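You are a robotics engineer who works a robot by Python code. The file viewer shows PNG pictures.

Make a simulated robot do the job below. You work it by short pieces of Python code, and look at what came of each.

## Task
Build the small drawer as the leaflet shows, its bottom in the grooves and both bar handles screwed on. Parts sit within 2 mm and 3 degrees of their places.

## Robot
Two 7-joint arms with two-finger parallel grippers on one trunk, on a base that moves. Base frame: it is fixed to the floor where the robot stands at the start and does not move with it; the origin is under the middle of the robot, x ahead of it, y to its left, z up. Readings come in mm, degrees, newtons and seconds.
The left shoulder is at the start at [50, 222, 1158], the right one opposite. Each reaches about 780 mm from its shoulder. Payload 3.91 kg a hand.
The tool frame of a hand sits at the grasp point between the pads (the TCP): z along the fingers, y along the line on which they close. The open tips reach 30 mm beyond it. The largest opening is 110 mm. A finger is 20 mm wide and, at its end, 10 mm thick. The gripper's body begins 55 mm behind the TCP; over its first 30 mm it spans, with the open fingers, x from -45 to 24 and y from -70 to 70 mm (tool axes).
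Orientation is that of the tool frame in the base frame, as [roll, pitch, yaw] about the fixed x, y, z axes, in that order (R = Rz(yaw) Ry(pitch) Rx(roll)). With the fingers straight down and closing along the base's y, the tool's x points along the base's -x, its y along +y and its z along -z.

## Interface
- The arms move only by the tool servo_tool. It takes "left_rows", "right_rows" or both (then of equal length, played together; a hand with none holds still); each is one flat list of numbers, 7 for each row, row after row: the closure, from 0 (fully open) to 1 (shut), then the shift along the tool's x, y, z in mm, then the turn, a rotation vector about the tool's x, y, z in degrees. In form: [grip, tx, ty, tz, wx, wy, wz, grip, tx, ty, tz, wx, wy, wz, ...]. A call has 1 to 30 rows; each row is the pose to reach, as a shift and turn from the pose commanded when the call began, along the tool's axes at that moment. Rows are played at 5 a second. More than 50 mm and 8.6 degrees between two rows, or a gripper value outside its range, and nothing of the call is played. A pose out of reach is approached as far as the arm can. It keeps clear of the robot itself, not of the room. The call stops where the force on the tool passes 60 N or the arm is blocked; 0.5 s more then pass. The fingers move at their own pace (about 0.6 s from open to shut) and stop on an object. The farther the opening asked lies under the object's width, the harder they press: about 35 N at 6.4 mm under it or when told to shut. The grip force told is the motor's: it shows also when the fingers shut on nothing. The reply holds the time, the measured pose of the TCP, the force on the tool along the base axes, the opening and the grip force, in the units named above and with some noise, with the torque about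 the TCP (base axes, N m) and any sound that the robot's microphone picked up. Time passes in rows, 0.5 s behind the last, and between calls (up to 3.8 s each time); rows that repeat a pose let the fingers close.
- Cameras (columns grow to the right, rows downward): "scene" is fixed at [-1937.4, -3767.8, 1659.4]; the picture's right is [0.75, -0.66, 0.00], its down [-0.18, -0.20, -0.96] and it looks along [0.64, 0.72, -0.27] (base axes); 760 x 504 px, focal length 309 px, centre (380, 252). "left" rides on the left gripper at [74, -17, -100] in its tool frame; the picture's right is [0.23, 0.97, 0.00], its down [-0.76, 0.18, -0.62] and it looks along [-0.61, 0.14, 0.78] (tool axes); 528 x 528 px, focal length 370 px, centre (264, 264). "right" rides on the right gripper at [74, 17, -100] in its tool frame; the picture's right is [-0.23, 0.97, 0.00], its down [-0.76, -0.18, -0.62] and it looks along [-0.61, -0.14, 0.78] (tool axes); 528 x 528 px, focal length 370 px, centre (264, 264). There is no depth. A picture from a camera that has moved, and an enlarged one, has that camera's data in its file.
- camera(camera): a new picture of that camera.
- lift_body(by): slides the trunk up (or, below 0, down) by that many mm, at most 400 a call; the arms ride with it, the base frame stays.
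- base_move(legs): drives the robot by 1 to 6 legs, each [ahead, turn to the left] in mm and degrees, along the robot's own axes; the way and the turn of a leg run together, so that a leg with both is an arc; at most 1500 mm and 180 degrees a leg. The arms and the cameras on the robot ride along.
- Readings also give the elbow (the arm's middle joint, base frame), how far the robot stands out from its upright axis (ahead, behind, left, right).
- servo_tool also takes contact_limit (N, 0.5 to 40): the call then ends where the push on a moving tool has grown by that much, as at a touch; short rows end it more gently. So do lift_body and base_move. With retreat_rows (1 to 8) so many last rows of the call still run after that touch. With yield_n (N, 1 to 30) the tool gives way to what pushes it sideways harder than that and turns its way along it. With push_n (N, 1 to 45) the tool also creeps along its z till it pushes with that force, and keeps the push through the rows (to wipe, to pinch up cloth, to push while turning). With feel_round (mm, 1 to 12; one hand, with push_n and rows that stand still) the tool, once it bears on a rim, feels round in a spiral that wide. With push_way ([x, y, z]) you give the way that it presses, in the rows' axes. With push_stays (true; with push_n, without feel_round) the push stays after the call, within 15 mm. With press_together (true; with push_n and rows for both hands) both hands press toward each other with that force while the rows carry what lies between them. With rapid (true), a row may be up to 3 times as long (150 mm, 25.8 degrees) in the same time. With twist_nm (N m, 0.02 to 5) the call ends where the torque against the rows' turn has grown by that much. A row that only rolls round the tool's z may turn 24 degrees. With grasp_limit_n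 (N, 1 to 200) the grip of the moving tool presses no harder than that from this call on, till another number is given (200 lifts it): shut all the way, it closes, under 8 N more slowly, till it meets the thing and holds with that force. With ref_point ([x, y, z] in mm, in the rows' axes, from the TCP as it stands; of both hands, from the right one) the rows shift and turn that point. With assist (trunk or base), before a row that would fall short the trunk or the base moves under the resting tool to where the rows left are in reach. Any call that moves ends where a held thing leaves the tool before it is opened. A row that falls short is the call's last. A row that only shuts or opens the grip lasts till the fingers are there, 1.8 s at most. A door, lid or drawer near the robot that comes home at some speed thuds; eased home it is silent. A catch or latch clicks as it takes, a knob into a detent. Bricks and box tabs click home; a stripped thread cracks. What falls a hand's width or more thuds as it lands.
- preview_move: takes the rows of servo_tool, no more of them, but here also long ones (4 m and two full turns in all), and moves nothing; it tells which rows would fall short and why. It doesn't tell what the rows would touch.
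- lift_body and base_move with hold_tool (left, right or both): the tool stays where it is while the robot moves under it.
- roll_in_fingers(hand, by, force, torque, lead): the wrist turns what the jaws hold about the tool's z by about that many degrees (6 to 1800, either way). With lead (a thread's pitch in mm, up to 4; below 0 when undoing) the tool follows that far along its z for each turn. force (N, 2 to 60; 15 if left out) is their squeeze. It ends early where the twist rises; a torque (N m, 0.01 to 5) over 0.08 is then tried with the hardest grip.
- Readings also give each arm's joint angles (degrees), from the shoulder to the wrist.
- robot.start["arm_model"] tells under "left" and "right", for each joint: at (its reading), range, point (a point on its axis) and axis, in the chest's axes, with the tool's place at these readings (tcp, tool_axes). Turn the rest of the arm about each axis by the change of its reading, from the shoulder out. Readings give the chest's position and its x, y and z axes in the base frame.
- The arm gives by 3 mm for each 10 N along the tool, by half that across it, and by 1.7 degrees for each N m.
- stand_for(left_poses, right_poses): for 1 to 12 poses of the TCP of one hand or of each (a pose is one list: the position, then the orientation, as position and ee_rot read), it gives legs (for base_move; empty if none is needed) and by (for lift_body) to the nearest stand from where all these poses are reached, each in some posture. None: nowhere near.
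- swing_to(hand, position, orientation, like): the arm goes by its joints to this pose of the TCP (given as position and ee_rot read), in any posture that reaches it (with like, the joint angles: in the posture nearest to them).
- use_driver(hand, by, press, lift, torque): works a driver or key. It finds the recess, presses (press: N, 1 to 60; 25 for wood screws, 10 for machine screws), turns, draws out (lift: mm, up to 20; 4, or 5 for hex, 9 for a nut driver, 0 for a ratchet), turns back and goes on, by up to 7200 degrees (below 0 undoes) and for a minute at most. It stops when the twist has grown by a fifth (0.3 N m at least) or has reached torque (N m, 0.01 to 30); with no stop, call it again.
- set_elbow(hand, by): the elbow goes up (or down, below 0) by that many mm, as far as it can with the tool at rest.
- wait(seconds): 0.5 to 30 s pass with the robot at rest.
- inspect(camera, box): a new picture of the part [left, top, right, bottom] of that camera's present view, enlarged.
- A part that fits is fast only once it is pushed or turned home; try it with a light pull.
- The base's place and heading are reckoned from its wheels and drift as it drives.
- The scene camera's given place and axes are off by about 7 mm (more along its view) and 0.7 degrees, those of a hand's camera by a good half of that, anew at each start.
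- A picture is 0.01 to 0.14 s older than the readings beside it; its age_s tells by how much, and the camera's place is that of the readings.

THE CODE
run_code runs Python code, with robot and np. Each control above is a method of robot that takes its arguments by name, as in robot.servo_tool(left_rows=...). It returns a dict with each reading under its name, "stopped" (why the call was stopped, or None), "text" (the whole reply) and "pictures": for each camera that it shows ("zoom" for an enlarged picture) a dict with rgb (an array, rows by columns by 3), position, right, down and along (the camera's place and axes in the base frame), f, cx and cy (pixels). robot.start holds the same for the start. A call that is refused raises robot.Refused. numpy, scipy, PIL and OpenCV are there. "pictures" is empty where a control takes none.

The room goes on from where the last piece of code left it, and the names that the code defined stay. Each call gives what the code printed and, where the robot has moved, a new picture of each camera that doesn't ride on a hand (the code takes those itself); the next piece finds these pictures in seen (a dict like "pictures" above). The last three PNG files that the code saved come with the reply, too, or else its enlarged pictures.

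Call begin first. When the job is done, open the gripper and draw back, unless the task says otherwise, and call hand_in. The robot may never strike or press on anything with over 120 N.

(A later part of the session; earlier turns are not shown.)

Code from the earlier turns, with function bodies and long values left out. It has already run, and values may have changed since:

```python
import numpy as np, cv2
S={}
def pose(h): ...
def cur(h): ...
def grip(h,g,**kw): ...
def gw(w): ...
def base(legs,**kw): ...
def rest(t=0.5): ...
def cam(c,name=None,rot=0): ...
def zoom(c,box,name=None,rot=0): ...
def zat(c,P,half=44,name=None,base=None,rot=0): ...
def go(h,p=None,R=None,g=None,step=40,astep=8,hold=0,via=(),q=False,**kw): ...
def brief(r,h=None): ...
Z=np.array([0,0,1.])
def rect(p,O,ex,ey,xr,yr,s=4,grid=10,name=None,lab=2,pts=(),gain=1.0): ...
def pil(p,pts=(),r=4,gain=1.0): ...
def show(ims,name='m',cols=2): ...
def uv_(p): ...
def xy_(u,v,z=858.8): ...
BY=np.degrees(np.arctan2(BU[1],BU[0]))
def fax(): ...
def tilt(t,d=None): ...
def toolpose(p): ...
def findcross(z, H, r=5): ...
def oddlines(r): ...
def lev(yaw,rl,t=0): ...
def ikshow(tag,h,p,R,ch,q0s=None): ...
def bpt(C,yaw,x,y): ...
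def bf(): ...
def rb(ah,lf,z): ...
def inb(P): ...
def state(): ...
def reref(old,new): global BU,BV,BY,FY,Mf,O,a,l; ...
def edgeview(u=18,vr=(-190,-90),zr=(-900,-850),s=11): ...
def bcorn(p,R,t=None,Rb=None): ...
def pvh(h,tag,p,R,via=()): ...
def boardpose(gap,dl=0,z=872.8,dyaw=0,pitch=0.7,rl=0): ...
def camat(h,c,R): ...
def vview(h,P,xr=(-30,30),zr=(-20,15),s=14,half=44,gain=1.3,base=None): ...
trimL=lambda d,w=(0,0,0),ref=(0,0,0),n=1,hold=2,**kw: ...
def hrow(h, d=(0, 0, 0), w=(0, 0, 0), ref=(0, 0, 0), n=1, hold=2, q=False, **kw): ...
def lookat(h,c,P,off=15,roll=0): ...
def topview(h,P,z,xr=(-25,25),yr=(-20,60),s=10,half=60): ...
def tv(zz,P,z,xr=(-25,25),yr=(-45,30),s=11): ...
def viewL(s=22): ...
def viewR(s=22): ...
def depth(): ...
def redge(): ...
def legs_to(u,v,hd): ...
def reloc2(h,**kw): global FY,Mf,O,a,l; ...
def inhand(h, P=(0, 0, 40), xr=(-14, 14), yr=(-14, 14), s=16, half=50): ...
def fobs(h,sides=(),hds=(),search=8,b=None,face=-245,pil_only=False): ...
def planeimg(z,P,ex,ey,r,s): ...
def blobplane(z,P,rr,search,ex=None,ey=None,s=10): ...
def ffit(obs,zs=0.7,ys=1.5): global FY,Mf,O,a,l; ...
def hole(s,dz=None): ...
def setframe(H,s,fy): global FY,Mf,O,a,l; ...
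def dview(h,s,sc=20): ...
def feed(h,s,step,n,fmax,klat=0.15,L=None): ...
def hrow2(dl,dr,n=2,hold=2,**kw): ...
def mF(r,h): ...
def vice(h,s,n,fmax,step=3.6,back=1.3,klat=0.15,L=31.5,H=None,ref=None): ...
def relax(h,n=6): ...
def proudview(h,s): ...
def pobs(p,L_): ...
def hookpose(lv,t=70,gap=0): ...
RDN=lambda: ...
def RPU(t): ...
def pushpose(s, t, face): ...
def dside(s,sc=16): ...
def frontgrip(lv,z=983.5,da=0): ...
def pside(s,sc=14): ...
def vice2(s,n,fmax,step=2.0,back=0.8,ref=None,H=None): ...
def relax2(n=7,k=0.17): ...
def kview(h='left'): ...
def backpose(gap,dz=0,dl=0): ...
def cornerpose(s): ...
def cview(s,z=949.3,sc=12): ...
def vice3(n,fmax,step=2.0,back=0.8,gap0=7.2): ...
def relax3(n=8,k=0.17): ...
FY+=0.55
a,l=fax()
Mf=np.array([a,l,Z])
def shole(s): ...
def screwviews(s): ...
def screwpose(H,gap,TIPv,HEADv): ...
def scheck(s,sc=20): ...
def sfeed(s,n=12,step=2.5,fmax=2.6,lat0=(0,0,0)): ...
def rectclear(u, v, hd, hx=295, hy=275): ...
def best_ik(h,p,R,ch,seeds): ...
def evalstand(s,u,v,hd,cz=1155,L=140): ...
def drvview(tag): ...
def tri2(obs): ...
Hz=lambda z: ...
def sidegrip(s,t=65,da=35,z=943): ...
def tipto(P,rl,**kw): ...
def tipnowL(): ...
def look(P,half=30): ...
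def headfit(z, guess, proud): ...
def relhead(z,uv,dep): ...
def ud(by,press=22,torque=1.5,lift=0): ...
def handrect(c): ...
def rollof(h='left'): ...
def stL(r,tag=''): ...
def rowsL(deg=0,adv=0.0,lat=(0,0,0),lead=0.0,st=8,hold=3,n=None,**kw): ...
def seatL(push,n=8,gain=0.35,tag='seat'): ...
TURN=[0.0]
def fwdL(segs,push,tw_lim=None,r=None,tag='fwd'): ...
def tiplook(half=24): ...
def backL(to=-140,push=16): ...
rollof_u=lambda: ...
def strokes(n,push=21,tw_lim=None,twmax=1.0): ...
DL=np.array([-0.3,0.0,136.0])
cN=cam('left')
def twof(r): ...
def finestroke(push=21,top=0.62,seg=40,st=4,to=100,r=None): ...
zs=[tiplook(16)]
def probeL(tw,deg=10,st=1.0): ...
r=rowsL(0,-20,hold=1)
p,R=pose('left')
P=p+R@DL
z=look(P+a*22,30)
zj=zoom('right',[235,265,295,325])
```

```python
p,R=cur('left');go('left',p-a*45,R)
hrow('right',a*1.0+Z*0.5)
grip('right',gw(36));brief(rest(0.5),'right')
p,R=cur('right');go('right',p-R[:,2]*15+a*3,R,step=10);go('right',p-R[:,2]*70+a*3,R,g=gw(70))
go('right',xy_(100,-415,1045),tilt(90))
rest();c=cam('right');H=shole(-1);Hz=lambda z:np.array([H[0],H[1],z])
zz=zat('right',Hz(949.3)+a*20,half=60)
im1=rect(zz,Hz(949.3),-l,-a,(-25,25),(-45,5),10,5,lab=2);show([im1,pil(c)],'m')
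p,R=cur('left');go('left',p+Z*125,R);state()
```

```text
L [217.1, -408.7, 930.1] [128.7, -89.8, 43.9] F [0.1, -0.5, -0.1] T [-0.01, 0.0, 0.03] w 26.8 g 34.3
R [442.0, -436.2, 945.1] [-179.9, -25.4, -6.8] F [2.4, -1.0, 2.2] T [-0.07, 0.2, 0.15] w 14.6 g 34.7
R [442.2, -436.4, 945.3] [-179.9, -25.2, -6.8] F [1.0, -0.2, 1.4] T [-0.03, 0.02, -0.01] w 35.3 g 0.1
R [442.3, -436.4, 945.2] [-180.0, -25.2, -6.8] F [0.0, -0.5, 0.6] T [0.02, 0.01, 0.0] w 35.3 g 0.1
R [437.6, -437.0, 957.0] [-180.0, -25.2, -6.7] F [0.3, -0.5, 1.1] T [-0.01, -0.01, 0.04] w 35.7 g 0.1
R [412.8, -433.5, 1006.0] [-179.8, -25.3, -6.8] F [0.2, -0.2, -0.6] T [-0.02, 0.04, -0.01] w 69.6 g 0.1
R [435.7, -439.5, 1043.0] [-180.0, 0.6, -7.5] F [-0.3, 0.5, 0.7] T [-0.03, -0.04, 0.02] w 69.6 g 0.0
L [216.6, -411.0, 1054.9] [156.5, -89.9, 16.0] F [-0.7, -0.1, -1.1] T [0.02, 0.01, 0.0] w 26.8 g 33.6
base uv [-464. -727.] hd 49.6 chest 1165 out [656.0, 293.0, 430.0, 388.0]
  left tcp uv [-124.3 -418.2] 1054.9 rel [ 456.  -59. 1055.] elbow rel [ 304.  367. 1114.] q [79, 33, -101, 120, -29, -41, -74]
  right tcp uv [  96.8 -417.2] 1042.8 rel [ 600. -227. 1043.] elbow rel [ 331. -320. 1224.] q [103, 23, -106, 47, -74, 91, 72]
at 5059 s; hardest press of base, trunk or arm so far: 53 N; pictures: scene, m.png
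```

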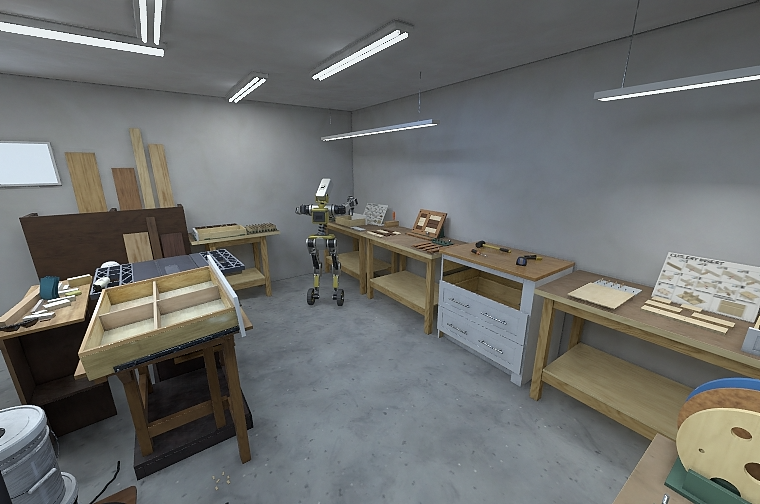

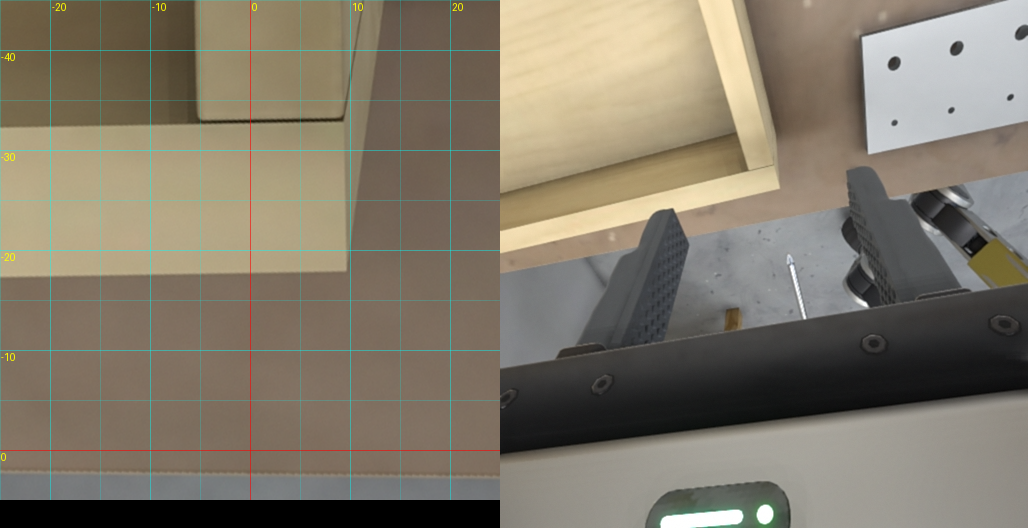

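```python
setframe(hole(-1)-l*2.1+a*17.9,-1,FY+1.0)
print(uv_(shole(1)),uv_(shole(-1)),FY-BY)
h0=bf()[3]
r=base([[0,-90-h0],[-368,0],[0,140]]);state()
```

```text
[ 66.5  -50.03] [  74.25 -414.95] 1.2162451046702278
L [301.9, -73.5, 1054.1] [138.4, -89.8, 31.5] F [0.4, 0.2, -0.9] T [-0.01, 0.02, 0.03] w 26.8 g 33.2
R [522.7, -115.4, 1043.2] [-180.0, 0.3, -10.2] F [-0.2, 0.6, 0.3] T [-0.04, 0.01, -0.02] w 69.6 g 0.0
base [-88.1, -313.6, 39.0] [-86.3, -315.3, 1165.3] [656.0, 293.0, 430.0, 388.0]
base uv [-439. -363.] hd 46.7 chest 1165 out [656.0, 293.0, 430.0, 388.0]
  left tcp uv [-85.1 -72.3] 1054.1 rel [ 454.  -59. 1054.] elbow rel [ 303.  368. 1108.] q [79, 33, -101, 119, -29, -40, -74]
  right tcp uv [139.4 -84.2] 1043.2 rel [ 599. -230. 1043.] elbow rel [ 326. -324. 1224.] q [103, 23, -106, 47, -74, 91, 72]
at 5073 s; hardest press of base, trunk or arm so far: 53 N; pictures: scene
```

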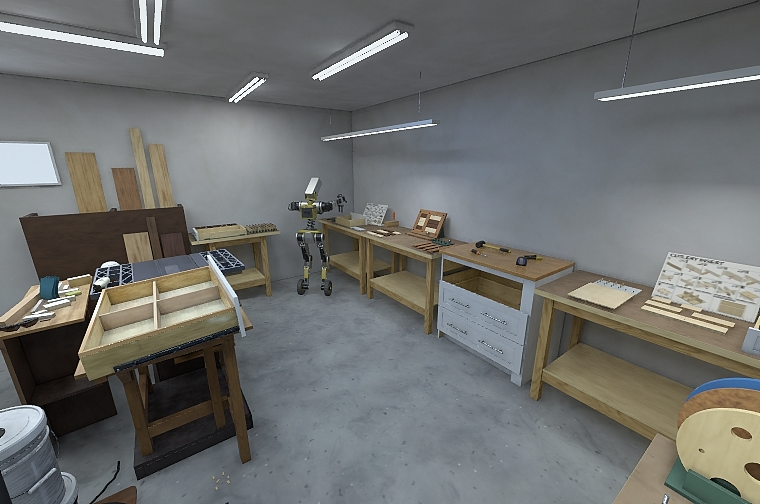

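```python
r=base([[0,-10],[-28,0],[0,13]]);state()
H=shole(1);Hz=lambda z:np.array([H[0],H[1],z])
P=H+a*45;P[2]=1040
go('right',P,tilt(90))
rest();c=cam('right')
im1=rect(c,Hz(949.3),-l,-a,(-30,100),(-70,30),5,5,lab=2);cl=cam('left');show([im1,pil(c),pil(cl)],'m')
```

```text
L [265.9, -69.3, 1053.8] [142.0, -89.7, 30.6] F [-0.5, -0.2, -0.9] T [0.0, -0.02, -0.01] w 26.8 g 33.6
R [486.8, -99.3, 1042.7] [-179.7, 0.4, -7.5] F [-0.5, 0.5, 0.7] T [-0.05, -0.03, 0.03] w 69.6 g 0.1
base [-108.9, -329.9, 41.9] [-109.2, -329.4, 1165.0] [657.0, 293.0, 430.0, 389.0]
base uv [-458. -382.] hd 49.6 chest 1165 out [657.0, 293.0, 430.0, 389.0]
  left tcp uv [-121.3  -73. ] 1053.8 rel [ 453.  -56. 1054.] elbow rel [ 306.  371. 1112.] q [79, 33, -101, 119, -29, -40, -74]
  right tcp uv [101.6 -73.1] 1042.7 rel [ 597. -226. 1043.] elbow rel [ 324. -321. 1222.] q [103, 23, -106, 47, -74, 91, 72]
R [501.4, -76.3, 1039.9] [179.8, 0.2, -6.3] F [0.2, -0.8, -0.5] T [0.0, -0.02, 0.01] w 69.6 g 0.1
at 5077 s; hardest press of base, trunk or arm so far: 53 N; pictures: scene, m.png
```

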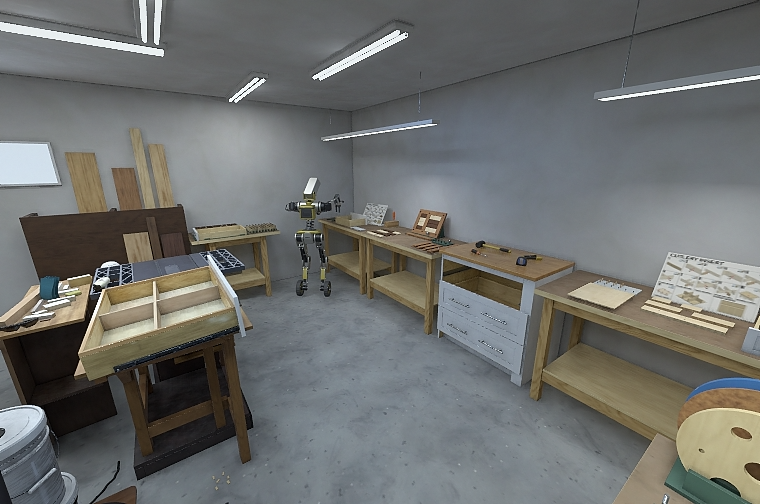

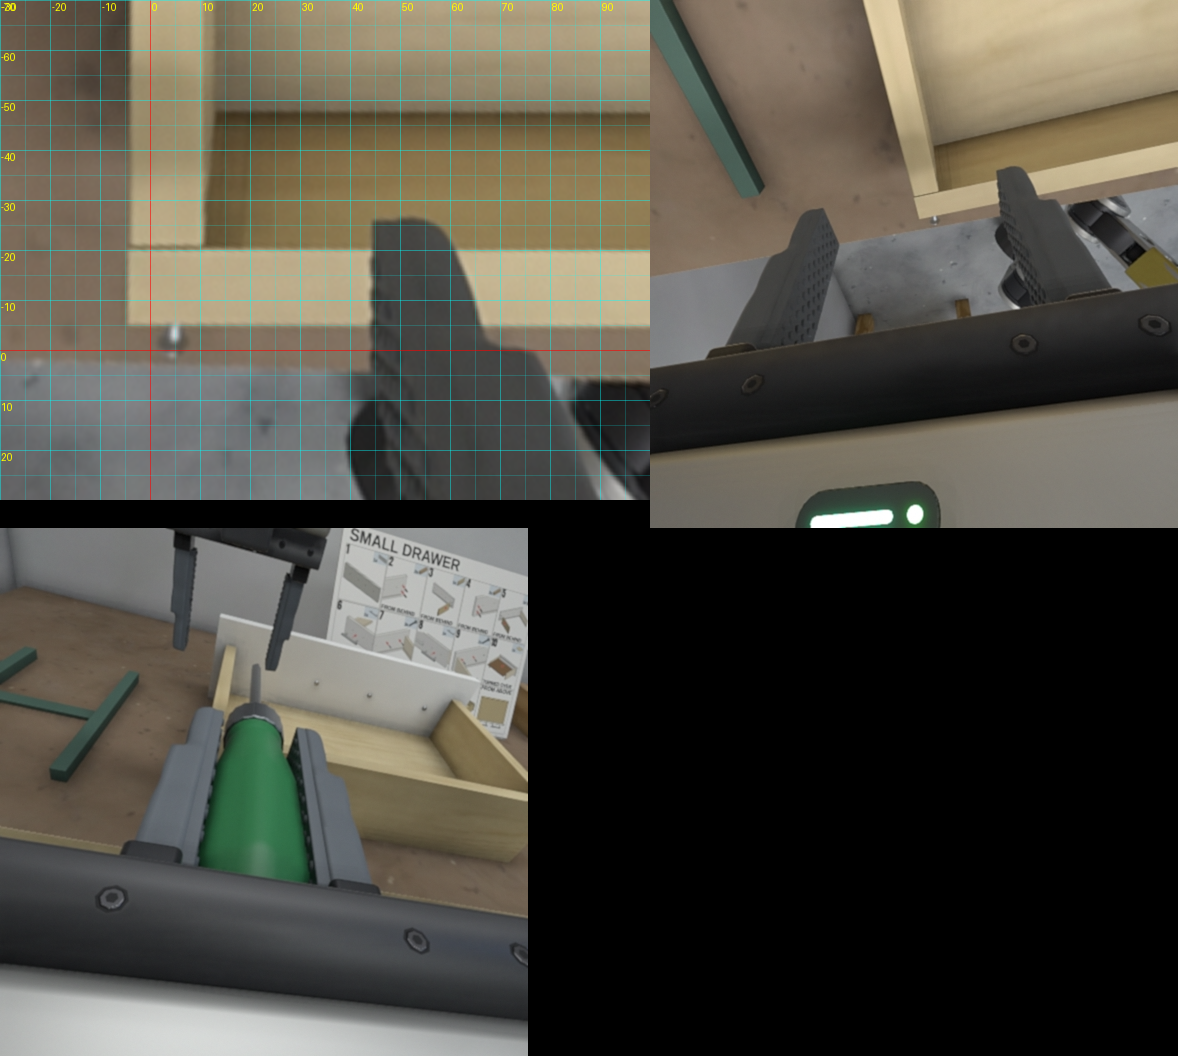

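```python
setframe(hole(1)-l*3.1+a*5.3,1,FY-0.2)
r=sidegrip(1,da=38);state()
show([cam('left'),cam('right')],'m')
```

```text
R [473.6, -76.7, 998.3] [-179.9, -25.1, -6.6] F [0.9, 0.0, 0.1] T [0.0, -0.02, -0.01] w 39.9 g 0.0
fine right last err [-0.84  1.65 -0.63] 0.32 deg
R [497.8, -79.3, 944.0] [179.9, -25.0, -6.4] F [-0.2, 0.0, 0.2] T [-0.02, -0.03, -0.03] w 39.9 g 0.1
R [498.2, -79.4, 944.0] [179.9, -25.0, -6.4] F [1.8, 0.8, 0.2] T [0.04, 0.07, 0.01] w 14.9 g 7.3
R [498.2, -79.4, 944.0] [179.9, -25.0, -6.4] F [0.6, 1.2, 0.5] T [0.01, 0.0, -0.01] w 14.9 g 8.2
base uv [-458. -382.] hd 49.6 chest 1165 out [661.0, 293.0, 430.0, 384.0]
  left tcp uv [-121.3  -72.8] 1053.7 rel [ 453.  -56. 1054.] elbow rel [ 306.  371. 1112.] q [79, 33, -101, 119, -29, -40, -74]
  right tcp uv [110.3 -51.8] 944.0 rel [ 619. -219.  944.] elbow rel [ 331. -308. 1198.] q [98, 21, -118, 62, -97, 72, 93]
at 5095 s; hardest press of base, trunk or arm so far: 53 N; pictures: scene, m.png
```

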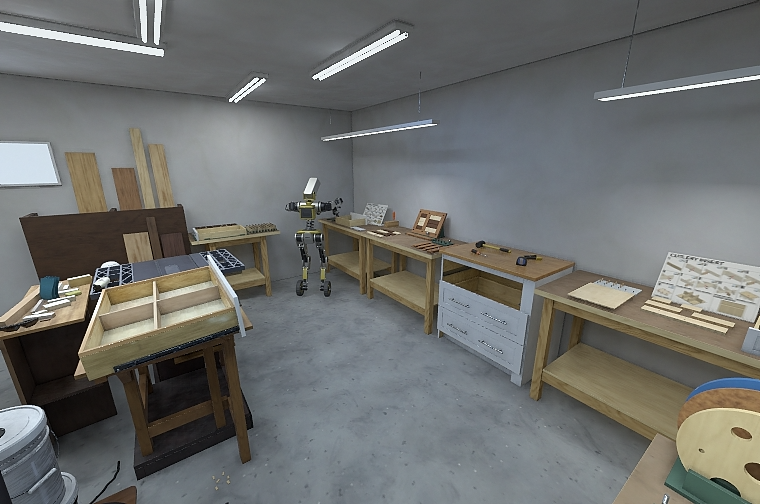

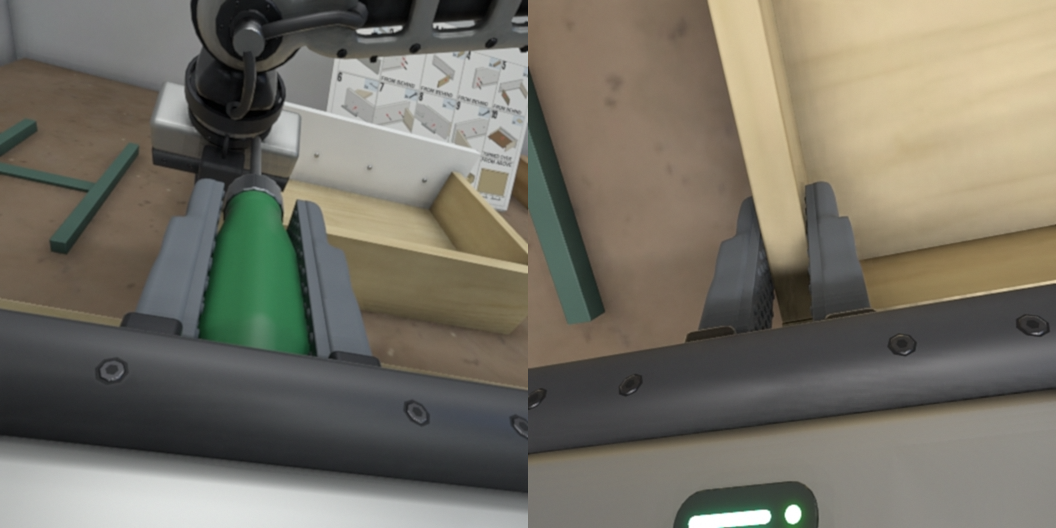

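```python
print('L force',rest(0.5).get('left_mean force'))
grip('right',1.0,grasp_limit_n=18);grip('right',1.0,grasp_limit_n=200);brief(rest(1.0),'right')
p,R=cur('left');HD=shole(1)-a*17
go('left',HD-a*55-tilt(0)@DL,tilt(0),via=[(p-a*25,R)])
tipto(HD-a*20,0);z1=look(HD,44)
tipto(HD-a*20,-90);z2=look(HD,44)
show([pil(z,[HD,shole(1),toolpose(z)[0]+toolpose(z)[1]@DL]) for z in (z1,z2)],'m');state()
```

```text
L force [-0.06, -0.08, -0.83]
R [498.1, -79.4, 943.9] [179.9, -25.0, -6.4] F [0.2, 0.6, 0.2] T [0.0, -0.26, -0.05] w 14.9 g 17.4
R [498.2, -79.4, 944.0] [179.9, -25.0, -6.4] F [-0.3, -0.4, 0.1] T [0.05, -0.14, 0.08] w 14.7 g 35.3
R [498.1, -79.4, 944.0] [179.9, -25.0, -6.4] F [-0.1, 0.9, 0.4] T [0.01, 0.02, -0.02] w 14.7 g 35.3
L [254.1, -49.7, 927.4] [110.7, -89.8, 62.3] F [-0.4, -0.7, -0.6] T [0.0, 0.0, 0.01] w 26.8 g 33.4
L [288.7, -54.8, 927.7] [123.9, -89.8, 49.2] F [0.8, 0.4, -1.0] T [0.0, 0.04, -0.03] w 26.8 g 33.6
L [287.2, -55.4, 927.9] [90.2, 0.2, 83.3] F [0.3, -0.6, -0.8] T [-0.01, 0.02, -0.01] w 26.8 g 33.7
base uv [-458. -382.] hd 49.6 chest 1164 out [661.0, 293.0, 402.0, 384.0]
  left tcp uv [-101.9  -56.4] 928.1 rel [478. -60. 928.] elbow rel [225. 340. 954.] q [39, 26, -73, 99, -52, -18, 6]
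  right tcp uv [110.2 -51.8] 944.1 rel [ 619. -219.  944.] elbow rel [ 330. -311. 1198.] q [98, 21, -118, 62, -97, 72, 93]
at 5103 s; hardest press of base, trunk or arm so far: 53 N; pictures: scene, m.png
```

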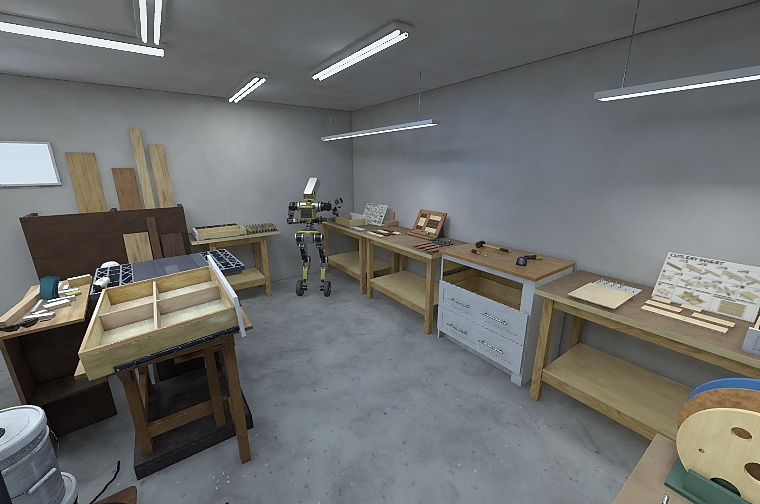

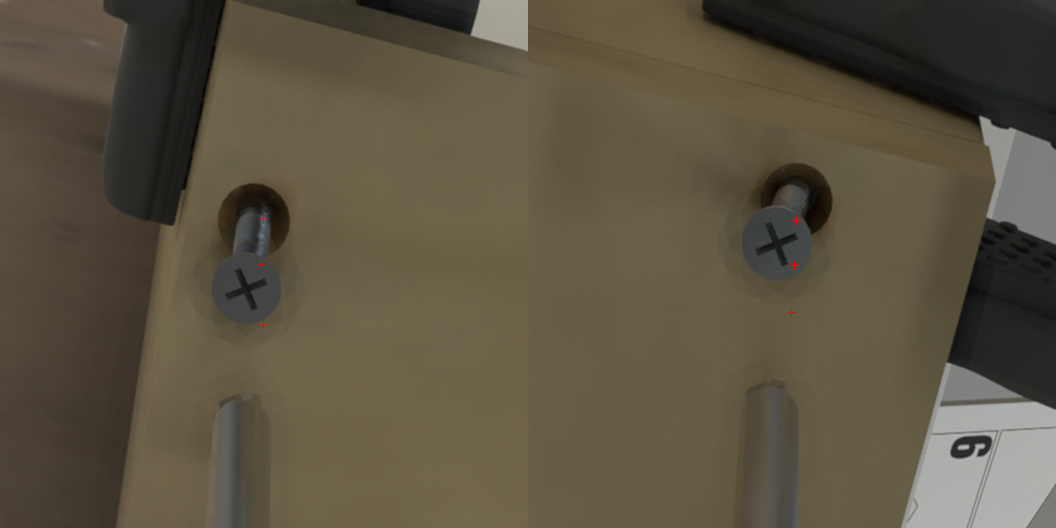

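```python
Hh=tri2([(z1,246,289),(z2,777-528,243)]);Ho=tri2([(z1,254,219),(z2,796-528,199)])
print('head',Mf@(Hh-shole(1)),'hole',Mf@(Ho-shole(1)),findcross(z1,Hh),findcross(z2,Hh))
Q0=shole(1)-l*115;Q0[2]=949.3
R0=tilt(0)
def axisto(P,R,L=125,**kw): return go('left',P-R[:,2]*L,R,**kw)
tipto(HD-a*35,0)
axisto(Q0-a*45+Z*22,R0);axisto(Q0+a*5+Z*20,R0)
def tipx():
    rest();p,R=pose('left');z=zat('left',p+R@np.array([0,0,136.]),half=30);p,R=toolpose(z)
    return rect(z,p+R[:,2]*136,R[:,1],-R[:,0],(-10,10),(-8,14),14,2,lab=2)
ims=[tipx()]
for dz in (9,6):
    r=axisto(Q0+a*5+Z*dz,R0,step=2,contact_limit=5);ims.append(tipx())
show(ims,'m',3)
```

```text
head [-17.04   1.54  -2.65] hole [ 2.42  1.28 -0.66] (0.8887941837310791, 0.4583333333333339, 0.2916666666666661, 55) (0.8705090880393982, -0.2916666666666661, -0.2916666666666661, 55)
L [273.7, -53.8, 928.1] [109.2, -89.9, 64.3] F [-0.2, -0.6, -0.9] T [-0.01, 0.01, 0.0] w 26.8 g 33.3
L [279.2, -168.8, 972.2] [127.8, -89.7, 45.5] F [-0.1, 0.6, -0.5] T [0.02, 0.01, -0.05] w 26.8 g 33.3
L [329.6, -174.5, 971.5] [114.6, -89.6, 58.6] F [-0.4, 0.4, -1.7] T [0.0, 0.0, -0.02] w 26.8 g 33.5
L [328.2, -174.9, 959.8] [-5.3, -89.9, 178.6] F [0.4, 0.1, 0.8] T [-0.04, -0.2, 0.03] w 26.8 g 33.7
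L [327.0, -175.3, 958.0] [-1.9, -89.1, 175.3] F [0.8, 0.1, 3.3] T [-0.03, -0.57, 0.09] w 26.8 g 33.3
at 5112 s; hardest press of base, trunk or arm so far: 53 N; pictures: scene, m.png
```

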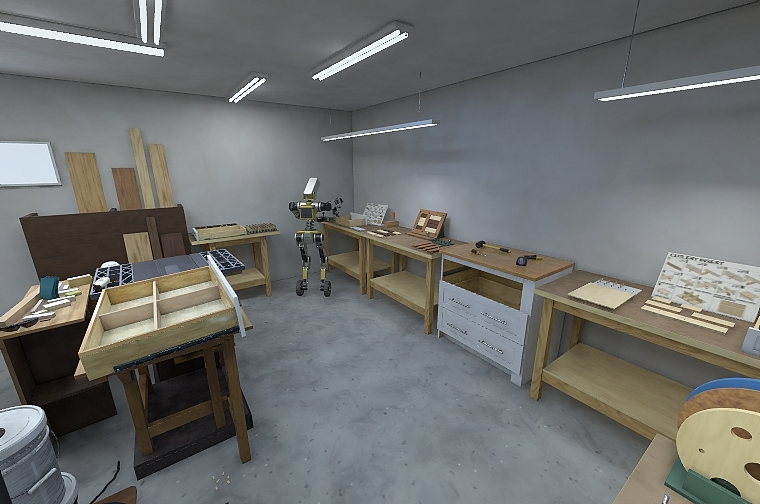

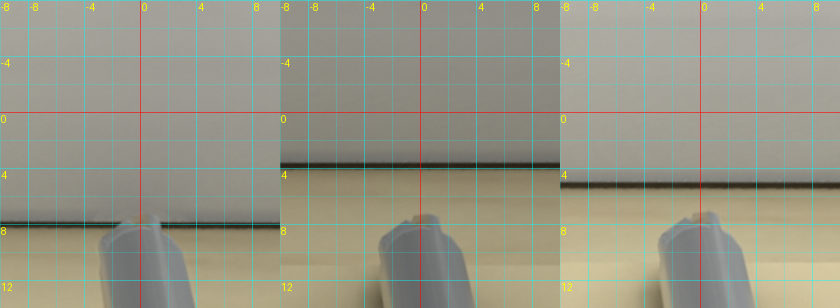

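```python
cM=cam('left')
def handrect2(c):
    p,R=toolpose(c);return rect(c,p,R[:,1],-R[:,2],(-25,25),(-150,40),4,10,lab=2)
show([handrect2(cl0) for cl0 in (cN,cM)]+[pil(cM)],'m',3)
```

```text
at 5112 s; hardest press of base, trunk or arm so far: 53 N; pictures: m.png
```

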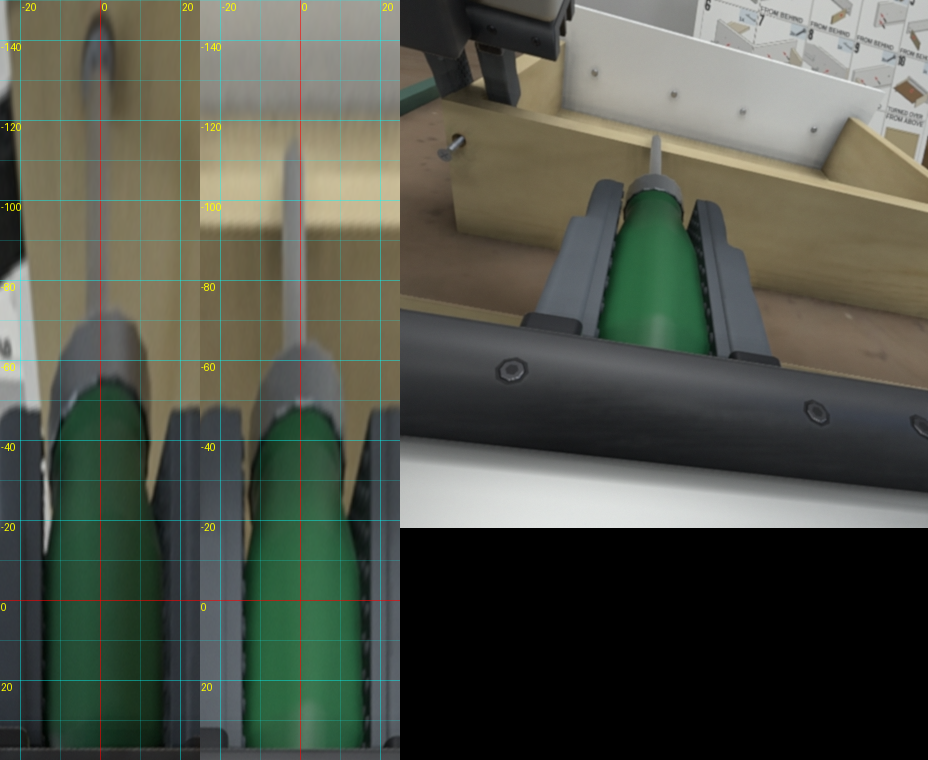

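```python
r=grip('left',1.0,grasp_limit_n=8);brief(rest(1.0),'left');ims=[tipx()]
r=hrow('left',-Z*2.5,n=2);ims.append(tipx())
show(ims+[handrect2(cam('left'))],'m',3)
```

```text
L [326.8, -176.3, 954.9] [-150.4, -89.8, -36.3] F [-0.3, -0.4, -0.6] T [-0.02, -0.01, -0.01] w 27.3 g 8.2
L [327.3, -175.1, 953.9] [-136.1, -89.7, -50.5] F [1.1, -0.2, 0.1] T [0.03, 0.0, 0.0] w 27.3 g 8.6
L [327.7, -175.2, 955.7] [-74.1, -89.6, -112.3] F [0.4, 0.7, -0.7] T [0.01, -0.13, 0.05] w 27.3 g 8.5
at 5116 s; hardest press of base, trunk or arm so far: 53 N; pictures: scene, m.png
```

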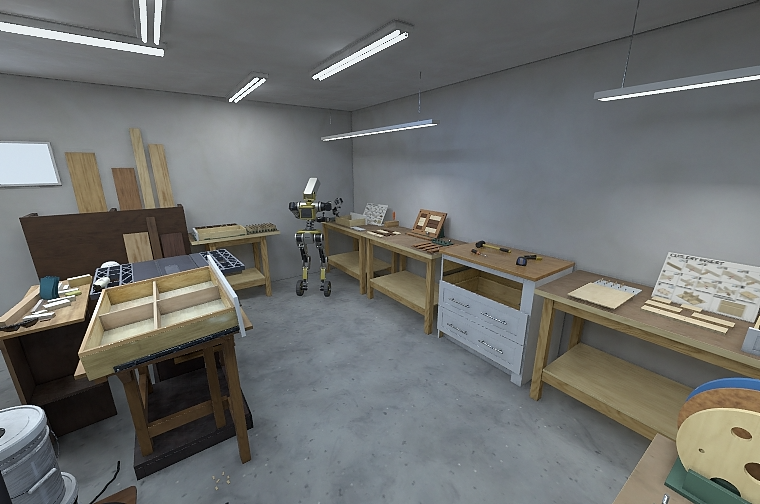

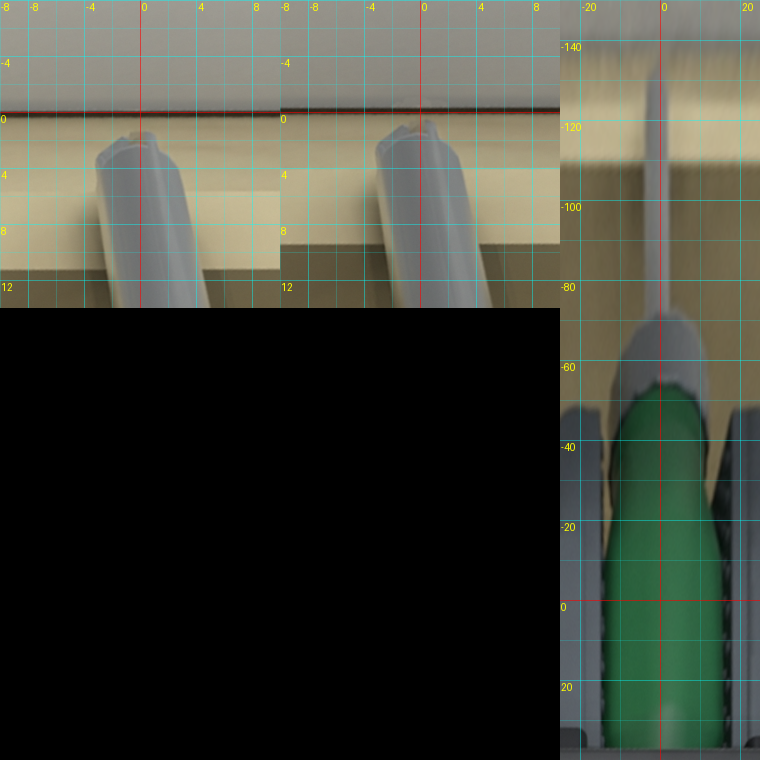

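```python
r=hrow('left',-Z*1.0,n=2);ims=[tipx()]
grip('left',1.0,grasp_limit_n=18);grip('left',1.0,grasp_limit_n=200);brief(rest(1.0),'left')
p,R=cur('left');go('left',p+Z*15,R,step=8);ims.append(tipx())
show(ims+[handrect2(cam('left'))],'m',3)
```

```text
L [326.1, -175.3, 951.5] [115.4, -89.8, 58.0] F [0.1, -0.4, -0.5] T [-0.01, -0.06, 0.03] w 27.3 g 8.3
L [326.1, -175.3, 951.7] [138.7, -89.9, 34.9] F [0.3, -0.8, -0.7] T [-0.02, -0.04, -0.02] w 26.5 g 16.7
L [326.1, -175.3, 951.6] [132.1, -89.8, 41.3] F [0.0, -0.9, -0.2] T [-0.02, 0.0, 0.01] w 26.7 g 33.9
L [326.1, -175.3, 951.6] [129.2, -89.8, 44.2] F [-0.3, 0.9, -0.3] T [0.01, -0.07, 0.05] w 26.7 g 34.2
L [326.1, -176.0, 966.8] [150.9, -89.7, 22.6] F [0.4, -0.2, -1.2] T [0.01, -0.01, 0.01] w 26.7 g 34.0
at 5121 s; hardest press of base, trunk or arm so far: 53 N; pictures: scene, m.png
```

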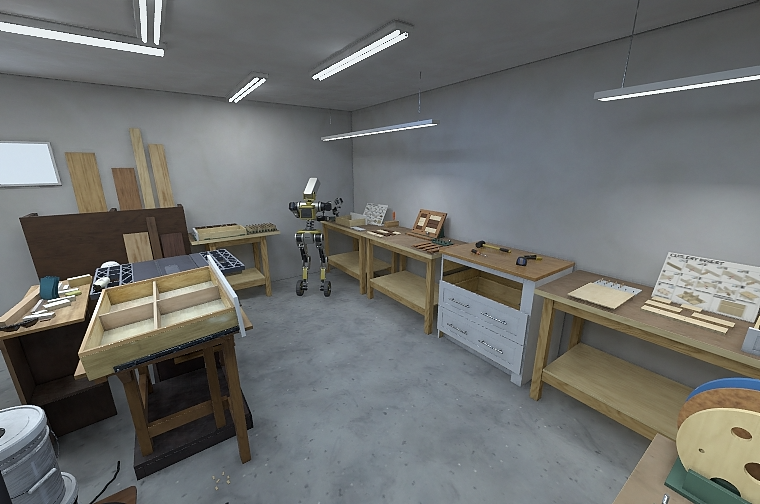

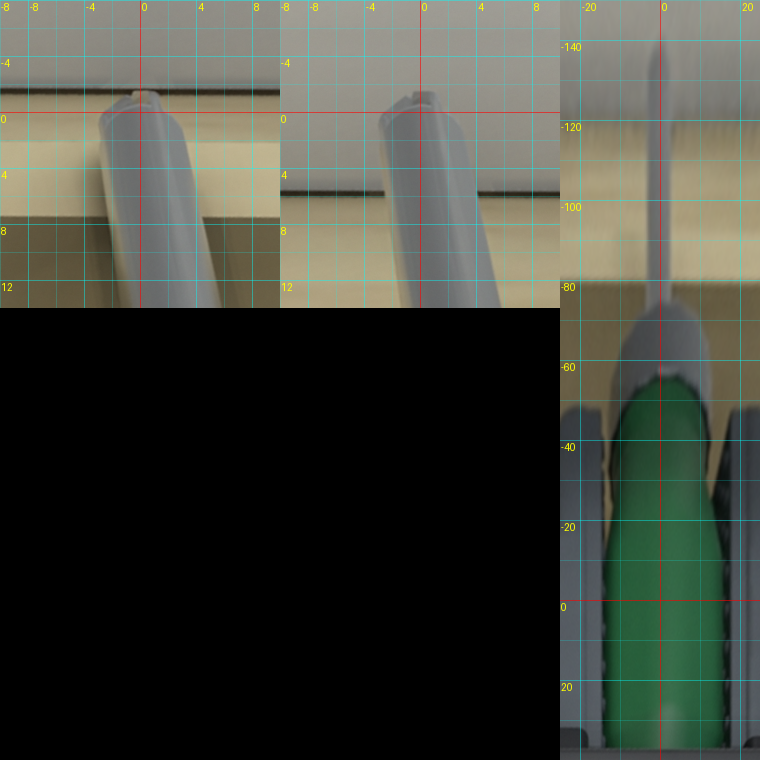

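```python
DL=np.array([0.6,0.0,136.0])
AX=shole(1)+l*1.4-Z*0.6
p,R=cur('left');go('left',p-a*60,R)
tipto(AX-a*40-Z*1.5,0)
aim=AX-a*24-Z*1.5
ims=[]
for rl in (-51,39):
    tipto(aim,rl,q=True)
    z=look(AX-a*17,30);p,R=toolpose(z);print(rl,'tip',(Mf@(p+R@DL-AX)).round(1),np.round(S['left_joint angles']))
    ims.append(rect(z,AX-a*17,-l,-Z,(-12,12),(-12,12),20,2,lab=2,pts=[p+R@DL-a*((p+R@DL-AX)@a+17)]))
show(ims,'m')
```

```text
L [268.4, -168.6, 969.0] [136.2, -89.8, 37.1] F [-1.2, 0.3, -0.8] T [-0.01, 0.01, -0.01] w 26.7 g 34.2
L [286.4, -54.8, 925.8] [-50.3, -89.9, -136.5] F [-0.1, -0.6, -0.8] T [0.0, -0.02, -0.04] w 26.7 g 34.2
-51 tip [-22.2   1.4  -0.7] [ 48.  25. -84.  96. -59. -24. -18.]
39 tip [-23.1   1.    0. ] [  67.   24. -109.   95.  -59.  -39.  -89.]
at 5128 s; hardest press of base, trunk or arm so far: 53 N; pictures: scene, m.png
```

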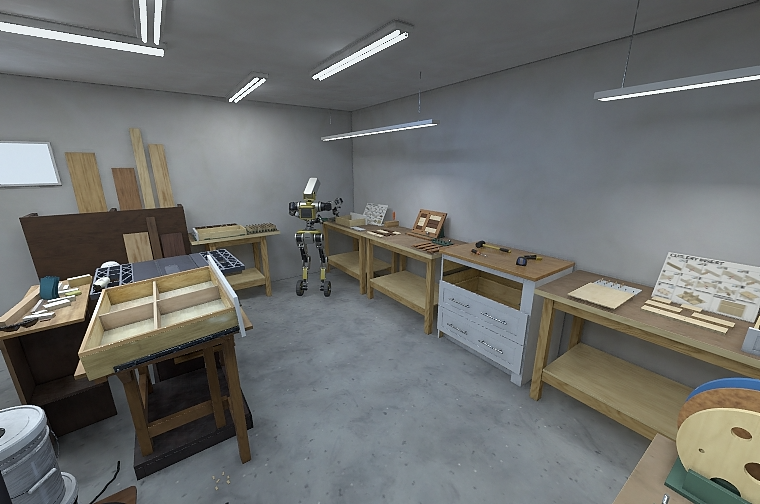

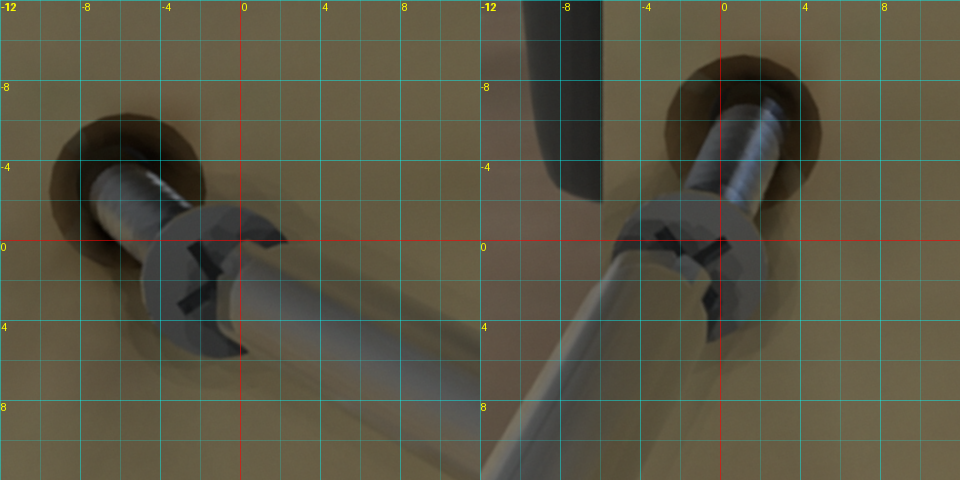

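```python
hrow('left',-Z*0.9+l*0.2-a*0.5,q=True)
r=ud(90,18,0.8)
z=tiplook(30);show([z,cam('right')],'m')
```

```text
['turned: 88.0'] | t 5157.2
tip [-7.6 -1.6  1.7] dir [ 1.   -0.01  0.01] FL [-6.3  0.6 -2.1] TL [-0.02  0.04 -0.07] | R [42.8 -1.3 17. ] [10.8  1.3 -0.3] q [33, 18, -62, 92, -38, -10, 9] el [213. 301. 924.]
at 5158 s; hardest press of base, trunk or arm so far: 53 N; pictures: scene, m.png
```

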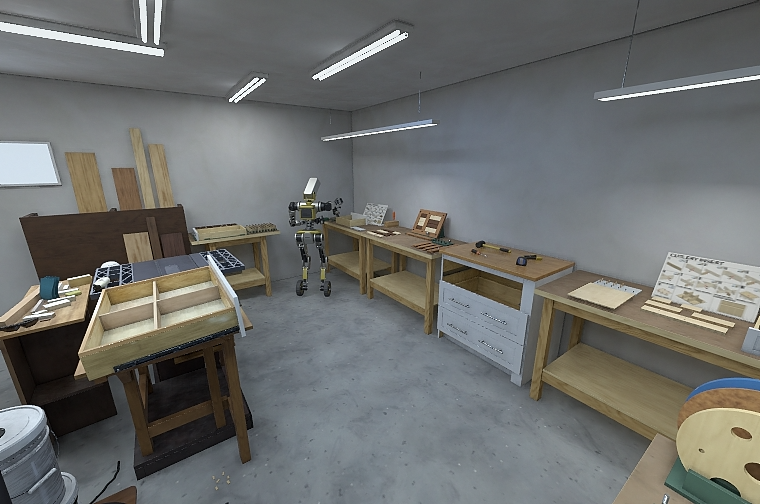

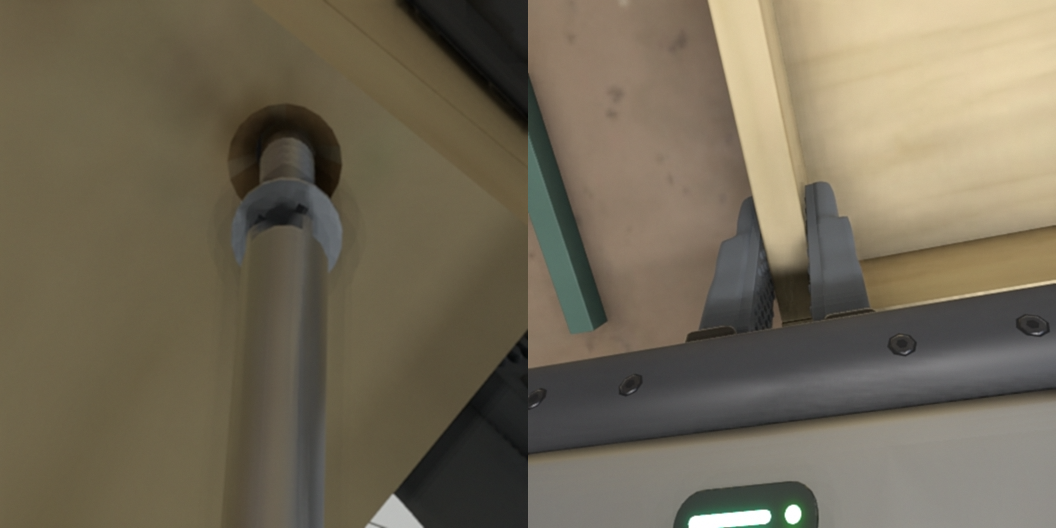

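```python
TURN[0]=0
r=seatL(18)
n=100-rollof_u();r,ok=fwdL((n/3,n/3,n/3),19,None,r)
def strokes(n,push=18,tw_lim=None,twmax=1.0,lo=-110):
    for k in range(n):
        r,ok=backL(lo,push-3)
        if not ok: return False
        d=(100-rollof_u())/3;r,ok=fwdL((d,d,d),push,tw_lim,r)
        if not ok: return False
        if twof(r)>twmax: return False
    return True
if ok: print(strokes(2,18,twmax=0.5))
z=tiplook();show([z,cam('right'),handrect2(cam('left'))],'m',3);state()
```

```text
seat roll -115 q7    9 push 6.8 tw -0.02 side [-0.6 -0. ] tip [-7.6 -1.9  1.7] dep -50.3 R [10.  2.  0.] elz 928 w 26.7 
seat roll -115 q7    9 push 11.1 tw -0.01 side [-0.1 -0. ] tip [-7.6 -1.8  1.6] dep -50.3 R [11.  2. -0.] elz 926 w 26.7 
seat roll -115 q7    9 push 16.8 tw -0.03 side [-0.1  0.6] tip [-8.1 -2.1  0.4] dep -51.1 R [12.  3.  0.] elz 928 w 26.7 
seat roll -115 q7    9 push 17.6 tw 0.01 side [-0.6  0.5] tip [-7.6 -1.8  0.4] dep -50.5 R [13.  3. -0.] elz 929 w 26.7 
seat roll -115 q7    9 push 17.1 tw -0.01 side [-0.5  0.3] tip [-7.6 -2.   0.5] dep -50.5 R [13.  3.  0.] elz 929 w 26.7 
fwd   71 roll  -43 q7  -26 push 17.4 tw 0.10 side [-0.1  0. ] tip [-6.  -0.9 -0.4] dep -49.4 R [14.  3. -0.] elz 971 w 26.7 
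fwd  143 roll   28 q7  -81 push 16.4 tw 0.15 side [ 0.1 -0.4] tip [-6.4 -1.2  0.5] dep -50.1 R [14.  3.  0.] elz 1033 w 26.7 
fwd  214 roll  100 q7 -141 push 17.5 tw 0.08 side [0.6 0.5] tip [-5.2  0.3 -0.1] dep -48.9 R [15.  3. -0.] elz 1081 w 26.7 
back     roll -110 q7    7 push 15.0 tw -0.04 side [-1.   0.5] tip [-6.8 -1.5  0.4] dep -50.7 R [15.  3. -0.] elz 931 w 26.7 
fwd  284 roll  -40 q7  -27 push 18.4 tw 0.05 side [-0.4  0. ] tip [-5.1 -2.3 -0. ] dep -49.0 R [15.  3. -0.] elz 980 w 26.7 
fwd  354 roll   29 q7  -82 push 17.6 tw 0.14 side [ 0.7 -0.2] tip [-4.7 -1.5  0.2] dep -48.6 R [15.  3.  0.] elz 1036 w 26.7 
fwd  424 roll  100 q7 -140 push 18.2 tw 0.13 side [0.6 0.8] tip [-4.1 -0.9  0.5] dep -48.0 R [15.  3.  0.] elz 1089 w 26.7 
back     roll -110 q7    7 push 15.2 tw -0.03 side [-0.4  0. ] tip [-4.3 -1.8  1.2] dep -48.3 R [15.  2.  0.] elz 929 w 26.7 
fwd  494 roll  -40 q7  -26 push 18.3 tw 0.07 side [-0.4 -0.3] tip [-4.5 -1.3  0.2] dep -48.5 R [15.  3.  0.] elz 980 w 26.7 
fwd  564 roll   29 q7  -81 push 16.5 tw 0.17 side [ 0.1 -0.1] tip [-4.1 -0.7  0.1] dep -48.1 R [15.  2.  0.] elz 1034 w 26.7 
fwd  634 roll  100 q7 -140 push 17.7 tw 0.11 side [0.5 0.4] tip [-3.6 -1.1  1.2] dep -47.6 R [15.  2. -0.] elz 1090 w 26.7 
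True
base uv [-458. -382.] hd 49.6 chest 1165 out [664.0, 293.0, 358.0, 384.0]
  left tcp uv [-67.7 -54.5] 927.7 rel [502. -85. 928.] elbow rel [ 330.  288. 1090.] q [77, 16, -121, 92, -54, -47, -140]
  right tcp uv [115.9 -52.4] 944.3 rel [ 622. -224.  944.] elbow rel [ 332. -309. 1197.] q [98, 21, -118, 61, -97, 72, 93]
at 5199 s; hardest press of base, trunk or arm so far: 53 N; pictures: scene, m.png
```

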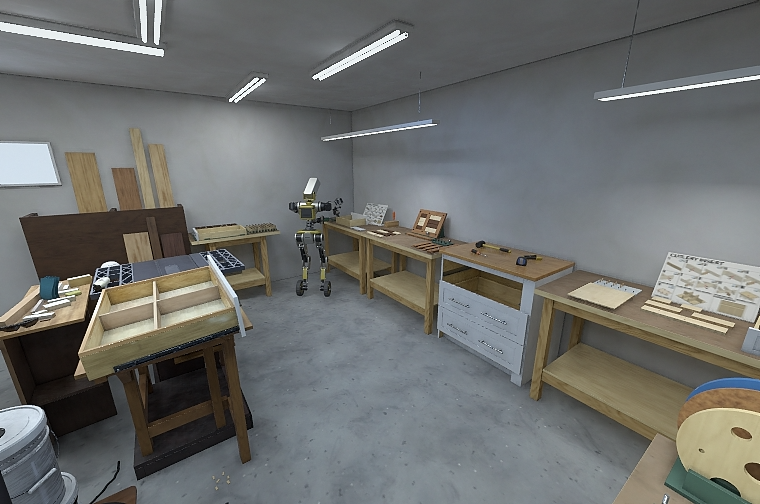

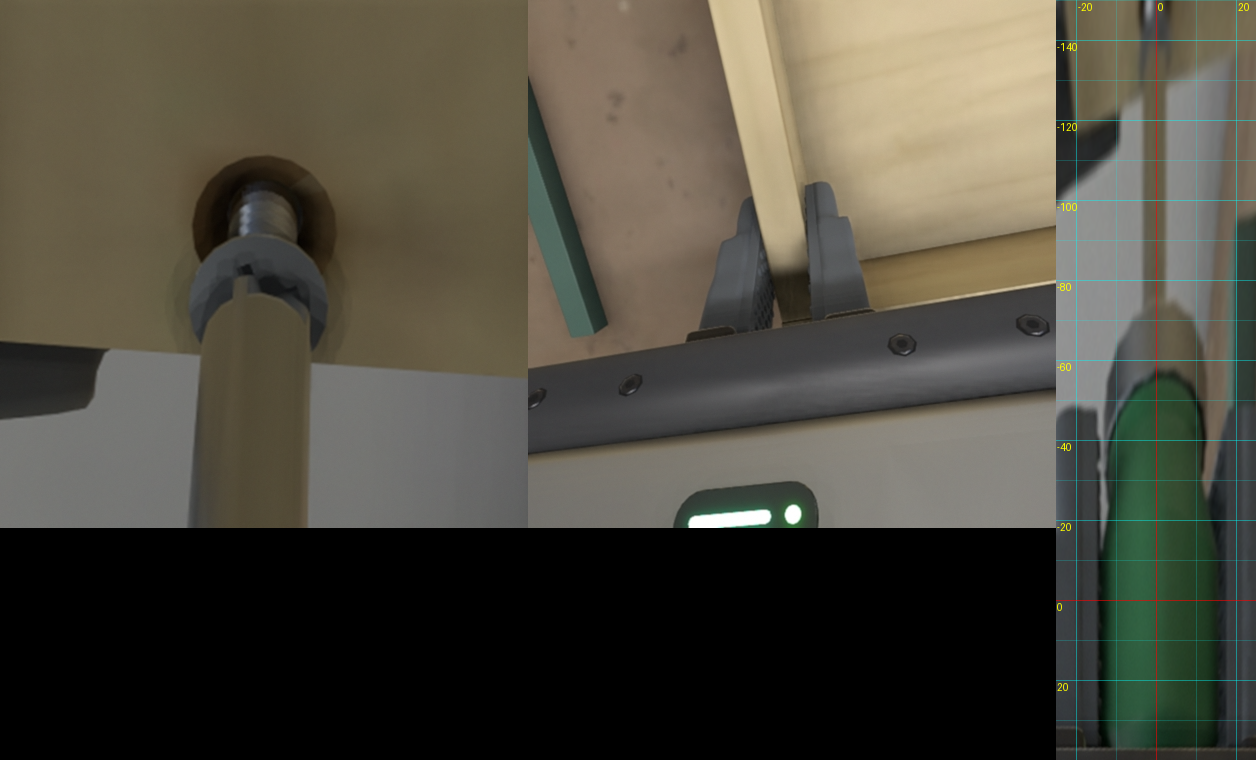

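```python
print(strokes(5,18,twmax=0.5))
z=tiplook();show([z,cam('right'),handrect2(cam('left'))],'m',3)
```

```text
back     roll -110 q7   10 push 17.3 tw 0.01 side [-0.1  0. ] tip [-3.6 -1.2  0.6] dep -47.6 R [15.  3.  0.] elz 928 w 26.7 
fwd  703 roll  -40 q7  -26 push 18.8 tw 0.14 side [-0.5  0.3] tip [-2.2 -0.2  1. ] dep -46.3 R [15.  3. -0.] elz 981 w 26.7 
fwd  773 roll   29 q7  -81 push 16.1 tw 0.17 side [0.3 0.3] tip [-2.7 -0.6  0.9] dep -46.8 R [15.  2.  0.] elz 1035 w 26.7 
fwd  843 roll   99 q7 -139 push 18.4 tw 0.07 side [0.7 1. ] tip [-2.2 -0.3  1.4] dep -46.4 R [15.  3. -0.] elz 1091 w 26.7 
back     roll -110 q7   10 push 16.9 tw -0.02 side [-1.1 -0. ] tip [-2.5 -2.1  1.5] dep -46.6 R [15.  3. -0.] elz 931 w 26.7 
fwd  913 roll  -40 q7  -25 push 16.4 tw 0.17 side [-0.6 -0.1] tip [-1.9 -1.9  0.4] dep -46.0 R [15.  3. -0.] elz 981 w 26.7 
fwd  982 roll   29 q7  -80 push 17.5 tw 0.20 side [ 0.4 -0.4] tip [-2.2 -0.5  0.3] dep -46.3 R [15.  3. -0.] elz 1039 w 26.7 
fwd 1052 roll  100 q7 -138 push 17.5 tw 0.12 side [0.2 0.6] tip [-1.4  0.1  1.8] dep -45.5 R [15.  2. -0.] elz 1095 w 26.7 
back     roll -110 q7   12 push 15.7 tw -0.01 side [ 0.6 -0.2] tip [-1.1 -1.8  0. ] dep -45.2 R [15.  2.  0.] elz 934 w 26.7 
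fwd 1121 roll  -41 q7  -24 push 18.3 tw 0.15 side [-0.5  0.5] tip [-1.5 -1.2  0.8] dep -45.7 R [15.  2. -0.] elz 986 w 26.7 
fwd 1192 roll   29 q7  -79 push 17.8 tw 0.16 side [0.2 0.4] tip [-0.4 -0.7 -0.2] dep -44.6 R [15.  2. -0.] elz 1040 w 26.7 
fwd 1261 roll   99 q7 -138 push 16.5 tw 0.24 side [0.8 0.3] tip [ 0.3 -1.4  1.8] dep -43.9 R [15.  2. -0.] elz 1097 w 26.7 
back     roll -110 q7   13 push 15.6 tw -0.01 side [-0.3 -0. ] tip [ 0.9 -2.   1.6] dep -43.3 R [15.  2.  0.] elz 930 w 26.7 
fwd 1331 roll  -40 q7  -24 push 16.3 tw 0.26 side [0. 0.] tip [ 1.3 -2.1  0.6] dep -42.9 R [15.  2.  0.] elz 991 w 26.7 
fwd 1401 roll   29 q7  -78 push 17.4 tw 0.25 side [-0.6 -0.1] tip [ 0.4 -0.9  0.6] dep -43.9 R [15.  2.  0.] elz 1043 w 26.7 
fwd 1471 roll  100 q7 -139 push 17.5 tw 0.21 side [0.7 0.1] tip [ 1.3 -1.4  1.9] dep -44.4 R [15.  2.  0.] elz 1094 w 26.7 
back     roll -110 q7   15 push 15.1 tw 0.00 side [-0.7 -0.6] tip [ 0.4 -1.1  2. ] dep -45.4 R [16.  3.  0.] elz 933 w 26.7 
fwd 1541 roll  -41 q7  -23 push 18.4 tw 0.21 side [-0.1  0.7] tip [ 1.8 -2.6  0.7] dep -44.1 R [16.  2.  0.] elz 984 w 26.7 
fwd 1610 roll   29 q7  -78 push 16.1 tw 0.24 side [ 0.2 -0.8] tip [ 1.8 -0.8 -0.6] dep -44.1 R [16.  2. -0.] elz 1046 w 26.7 
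fwd 1681 roll   99 q7 -137 push 18.5 tw 0.25 side [0.9 0.7] tip [ 2.2 -0.4  0.1] dep -43.7 R [16.  2. -0.] elz 1098 w 26.7 
True
at 5272 s; hardest press of base, trunk or arm so far: 53 N; pictures: scene, m.png
```

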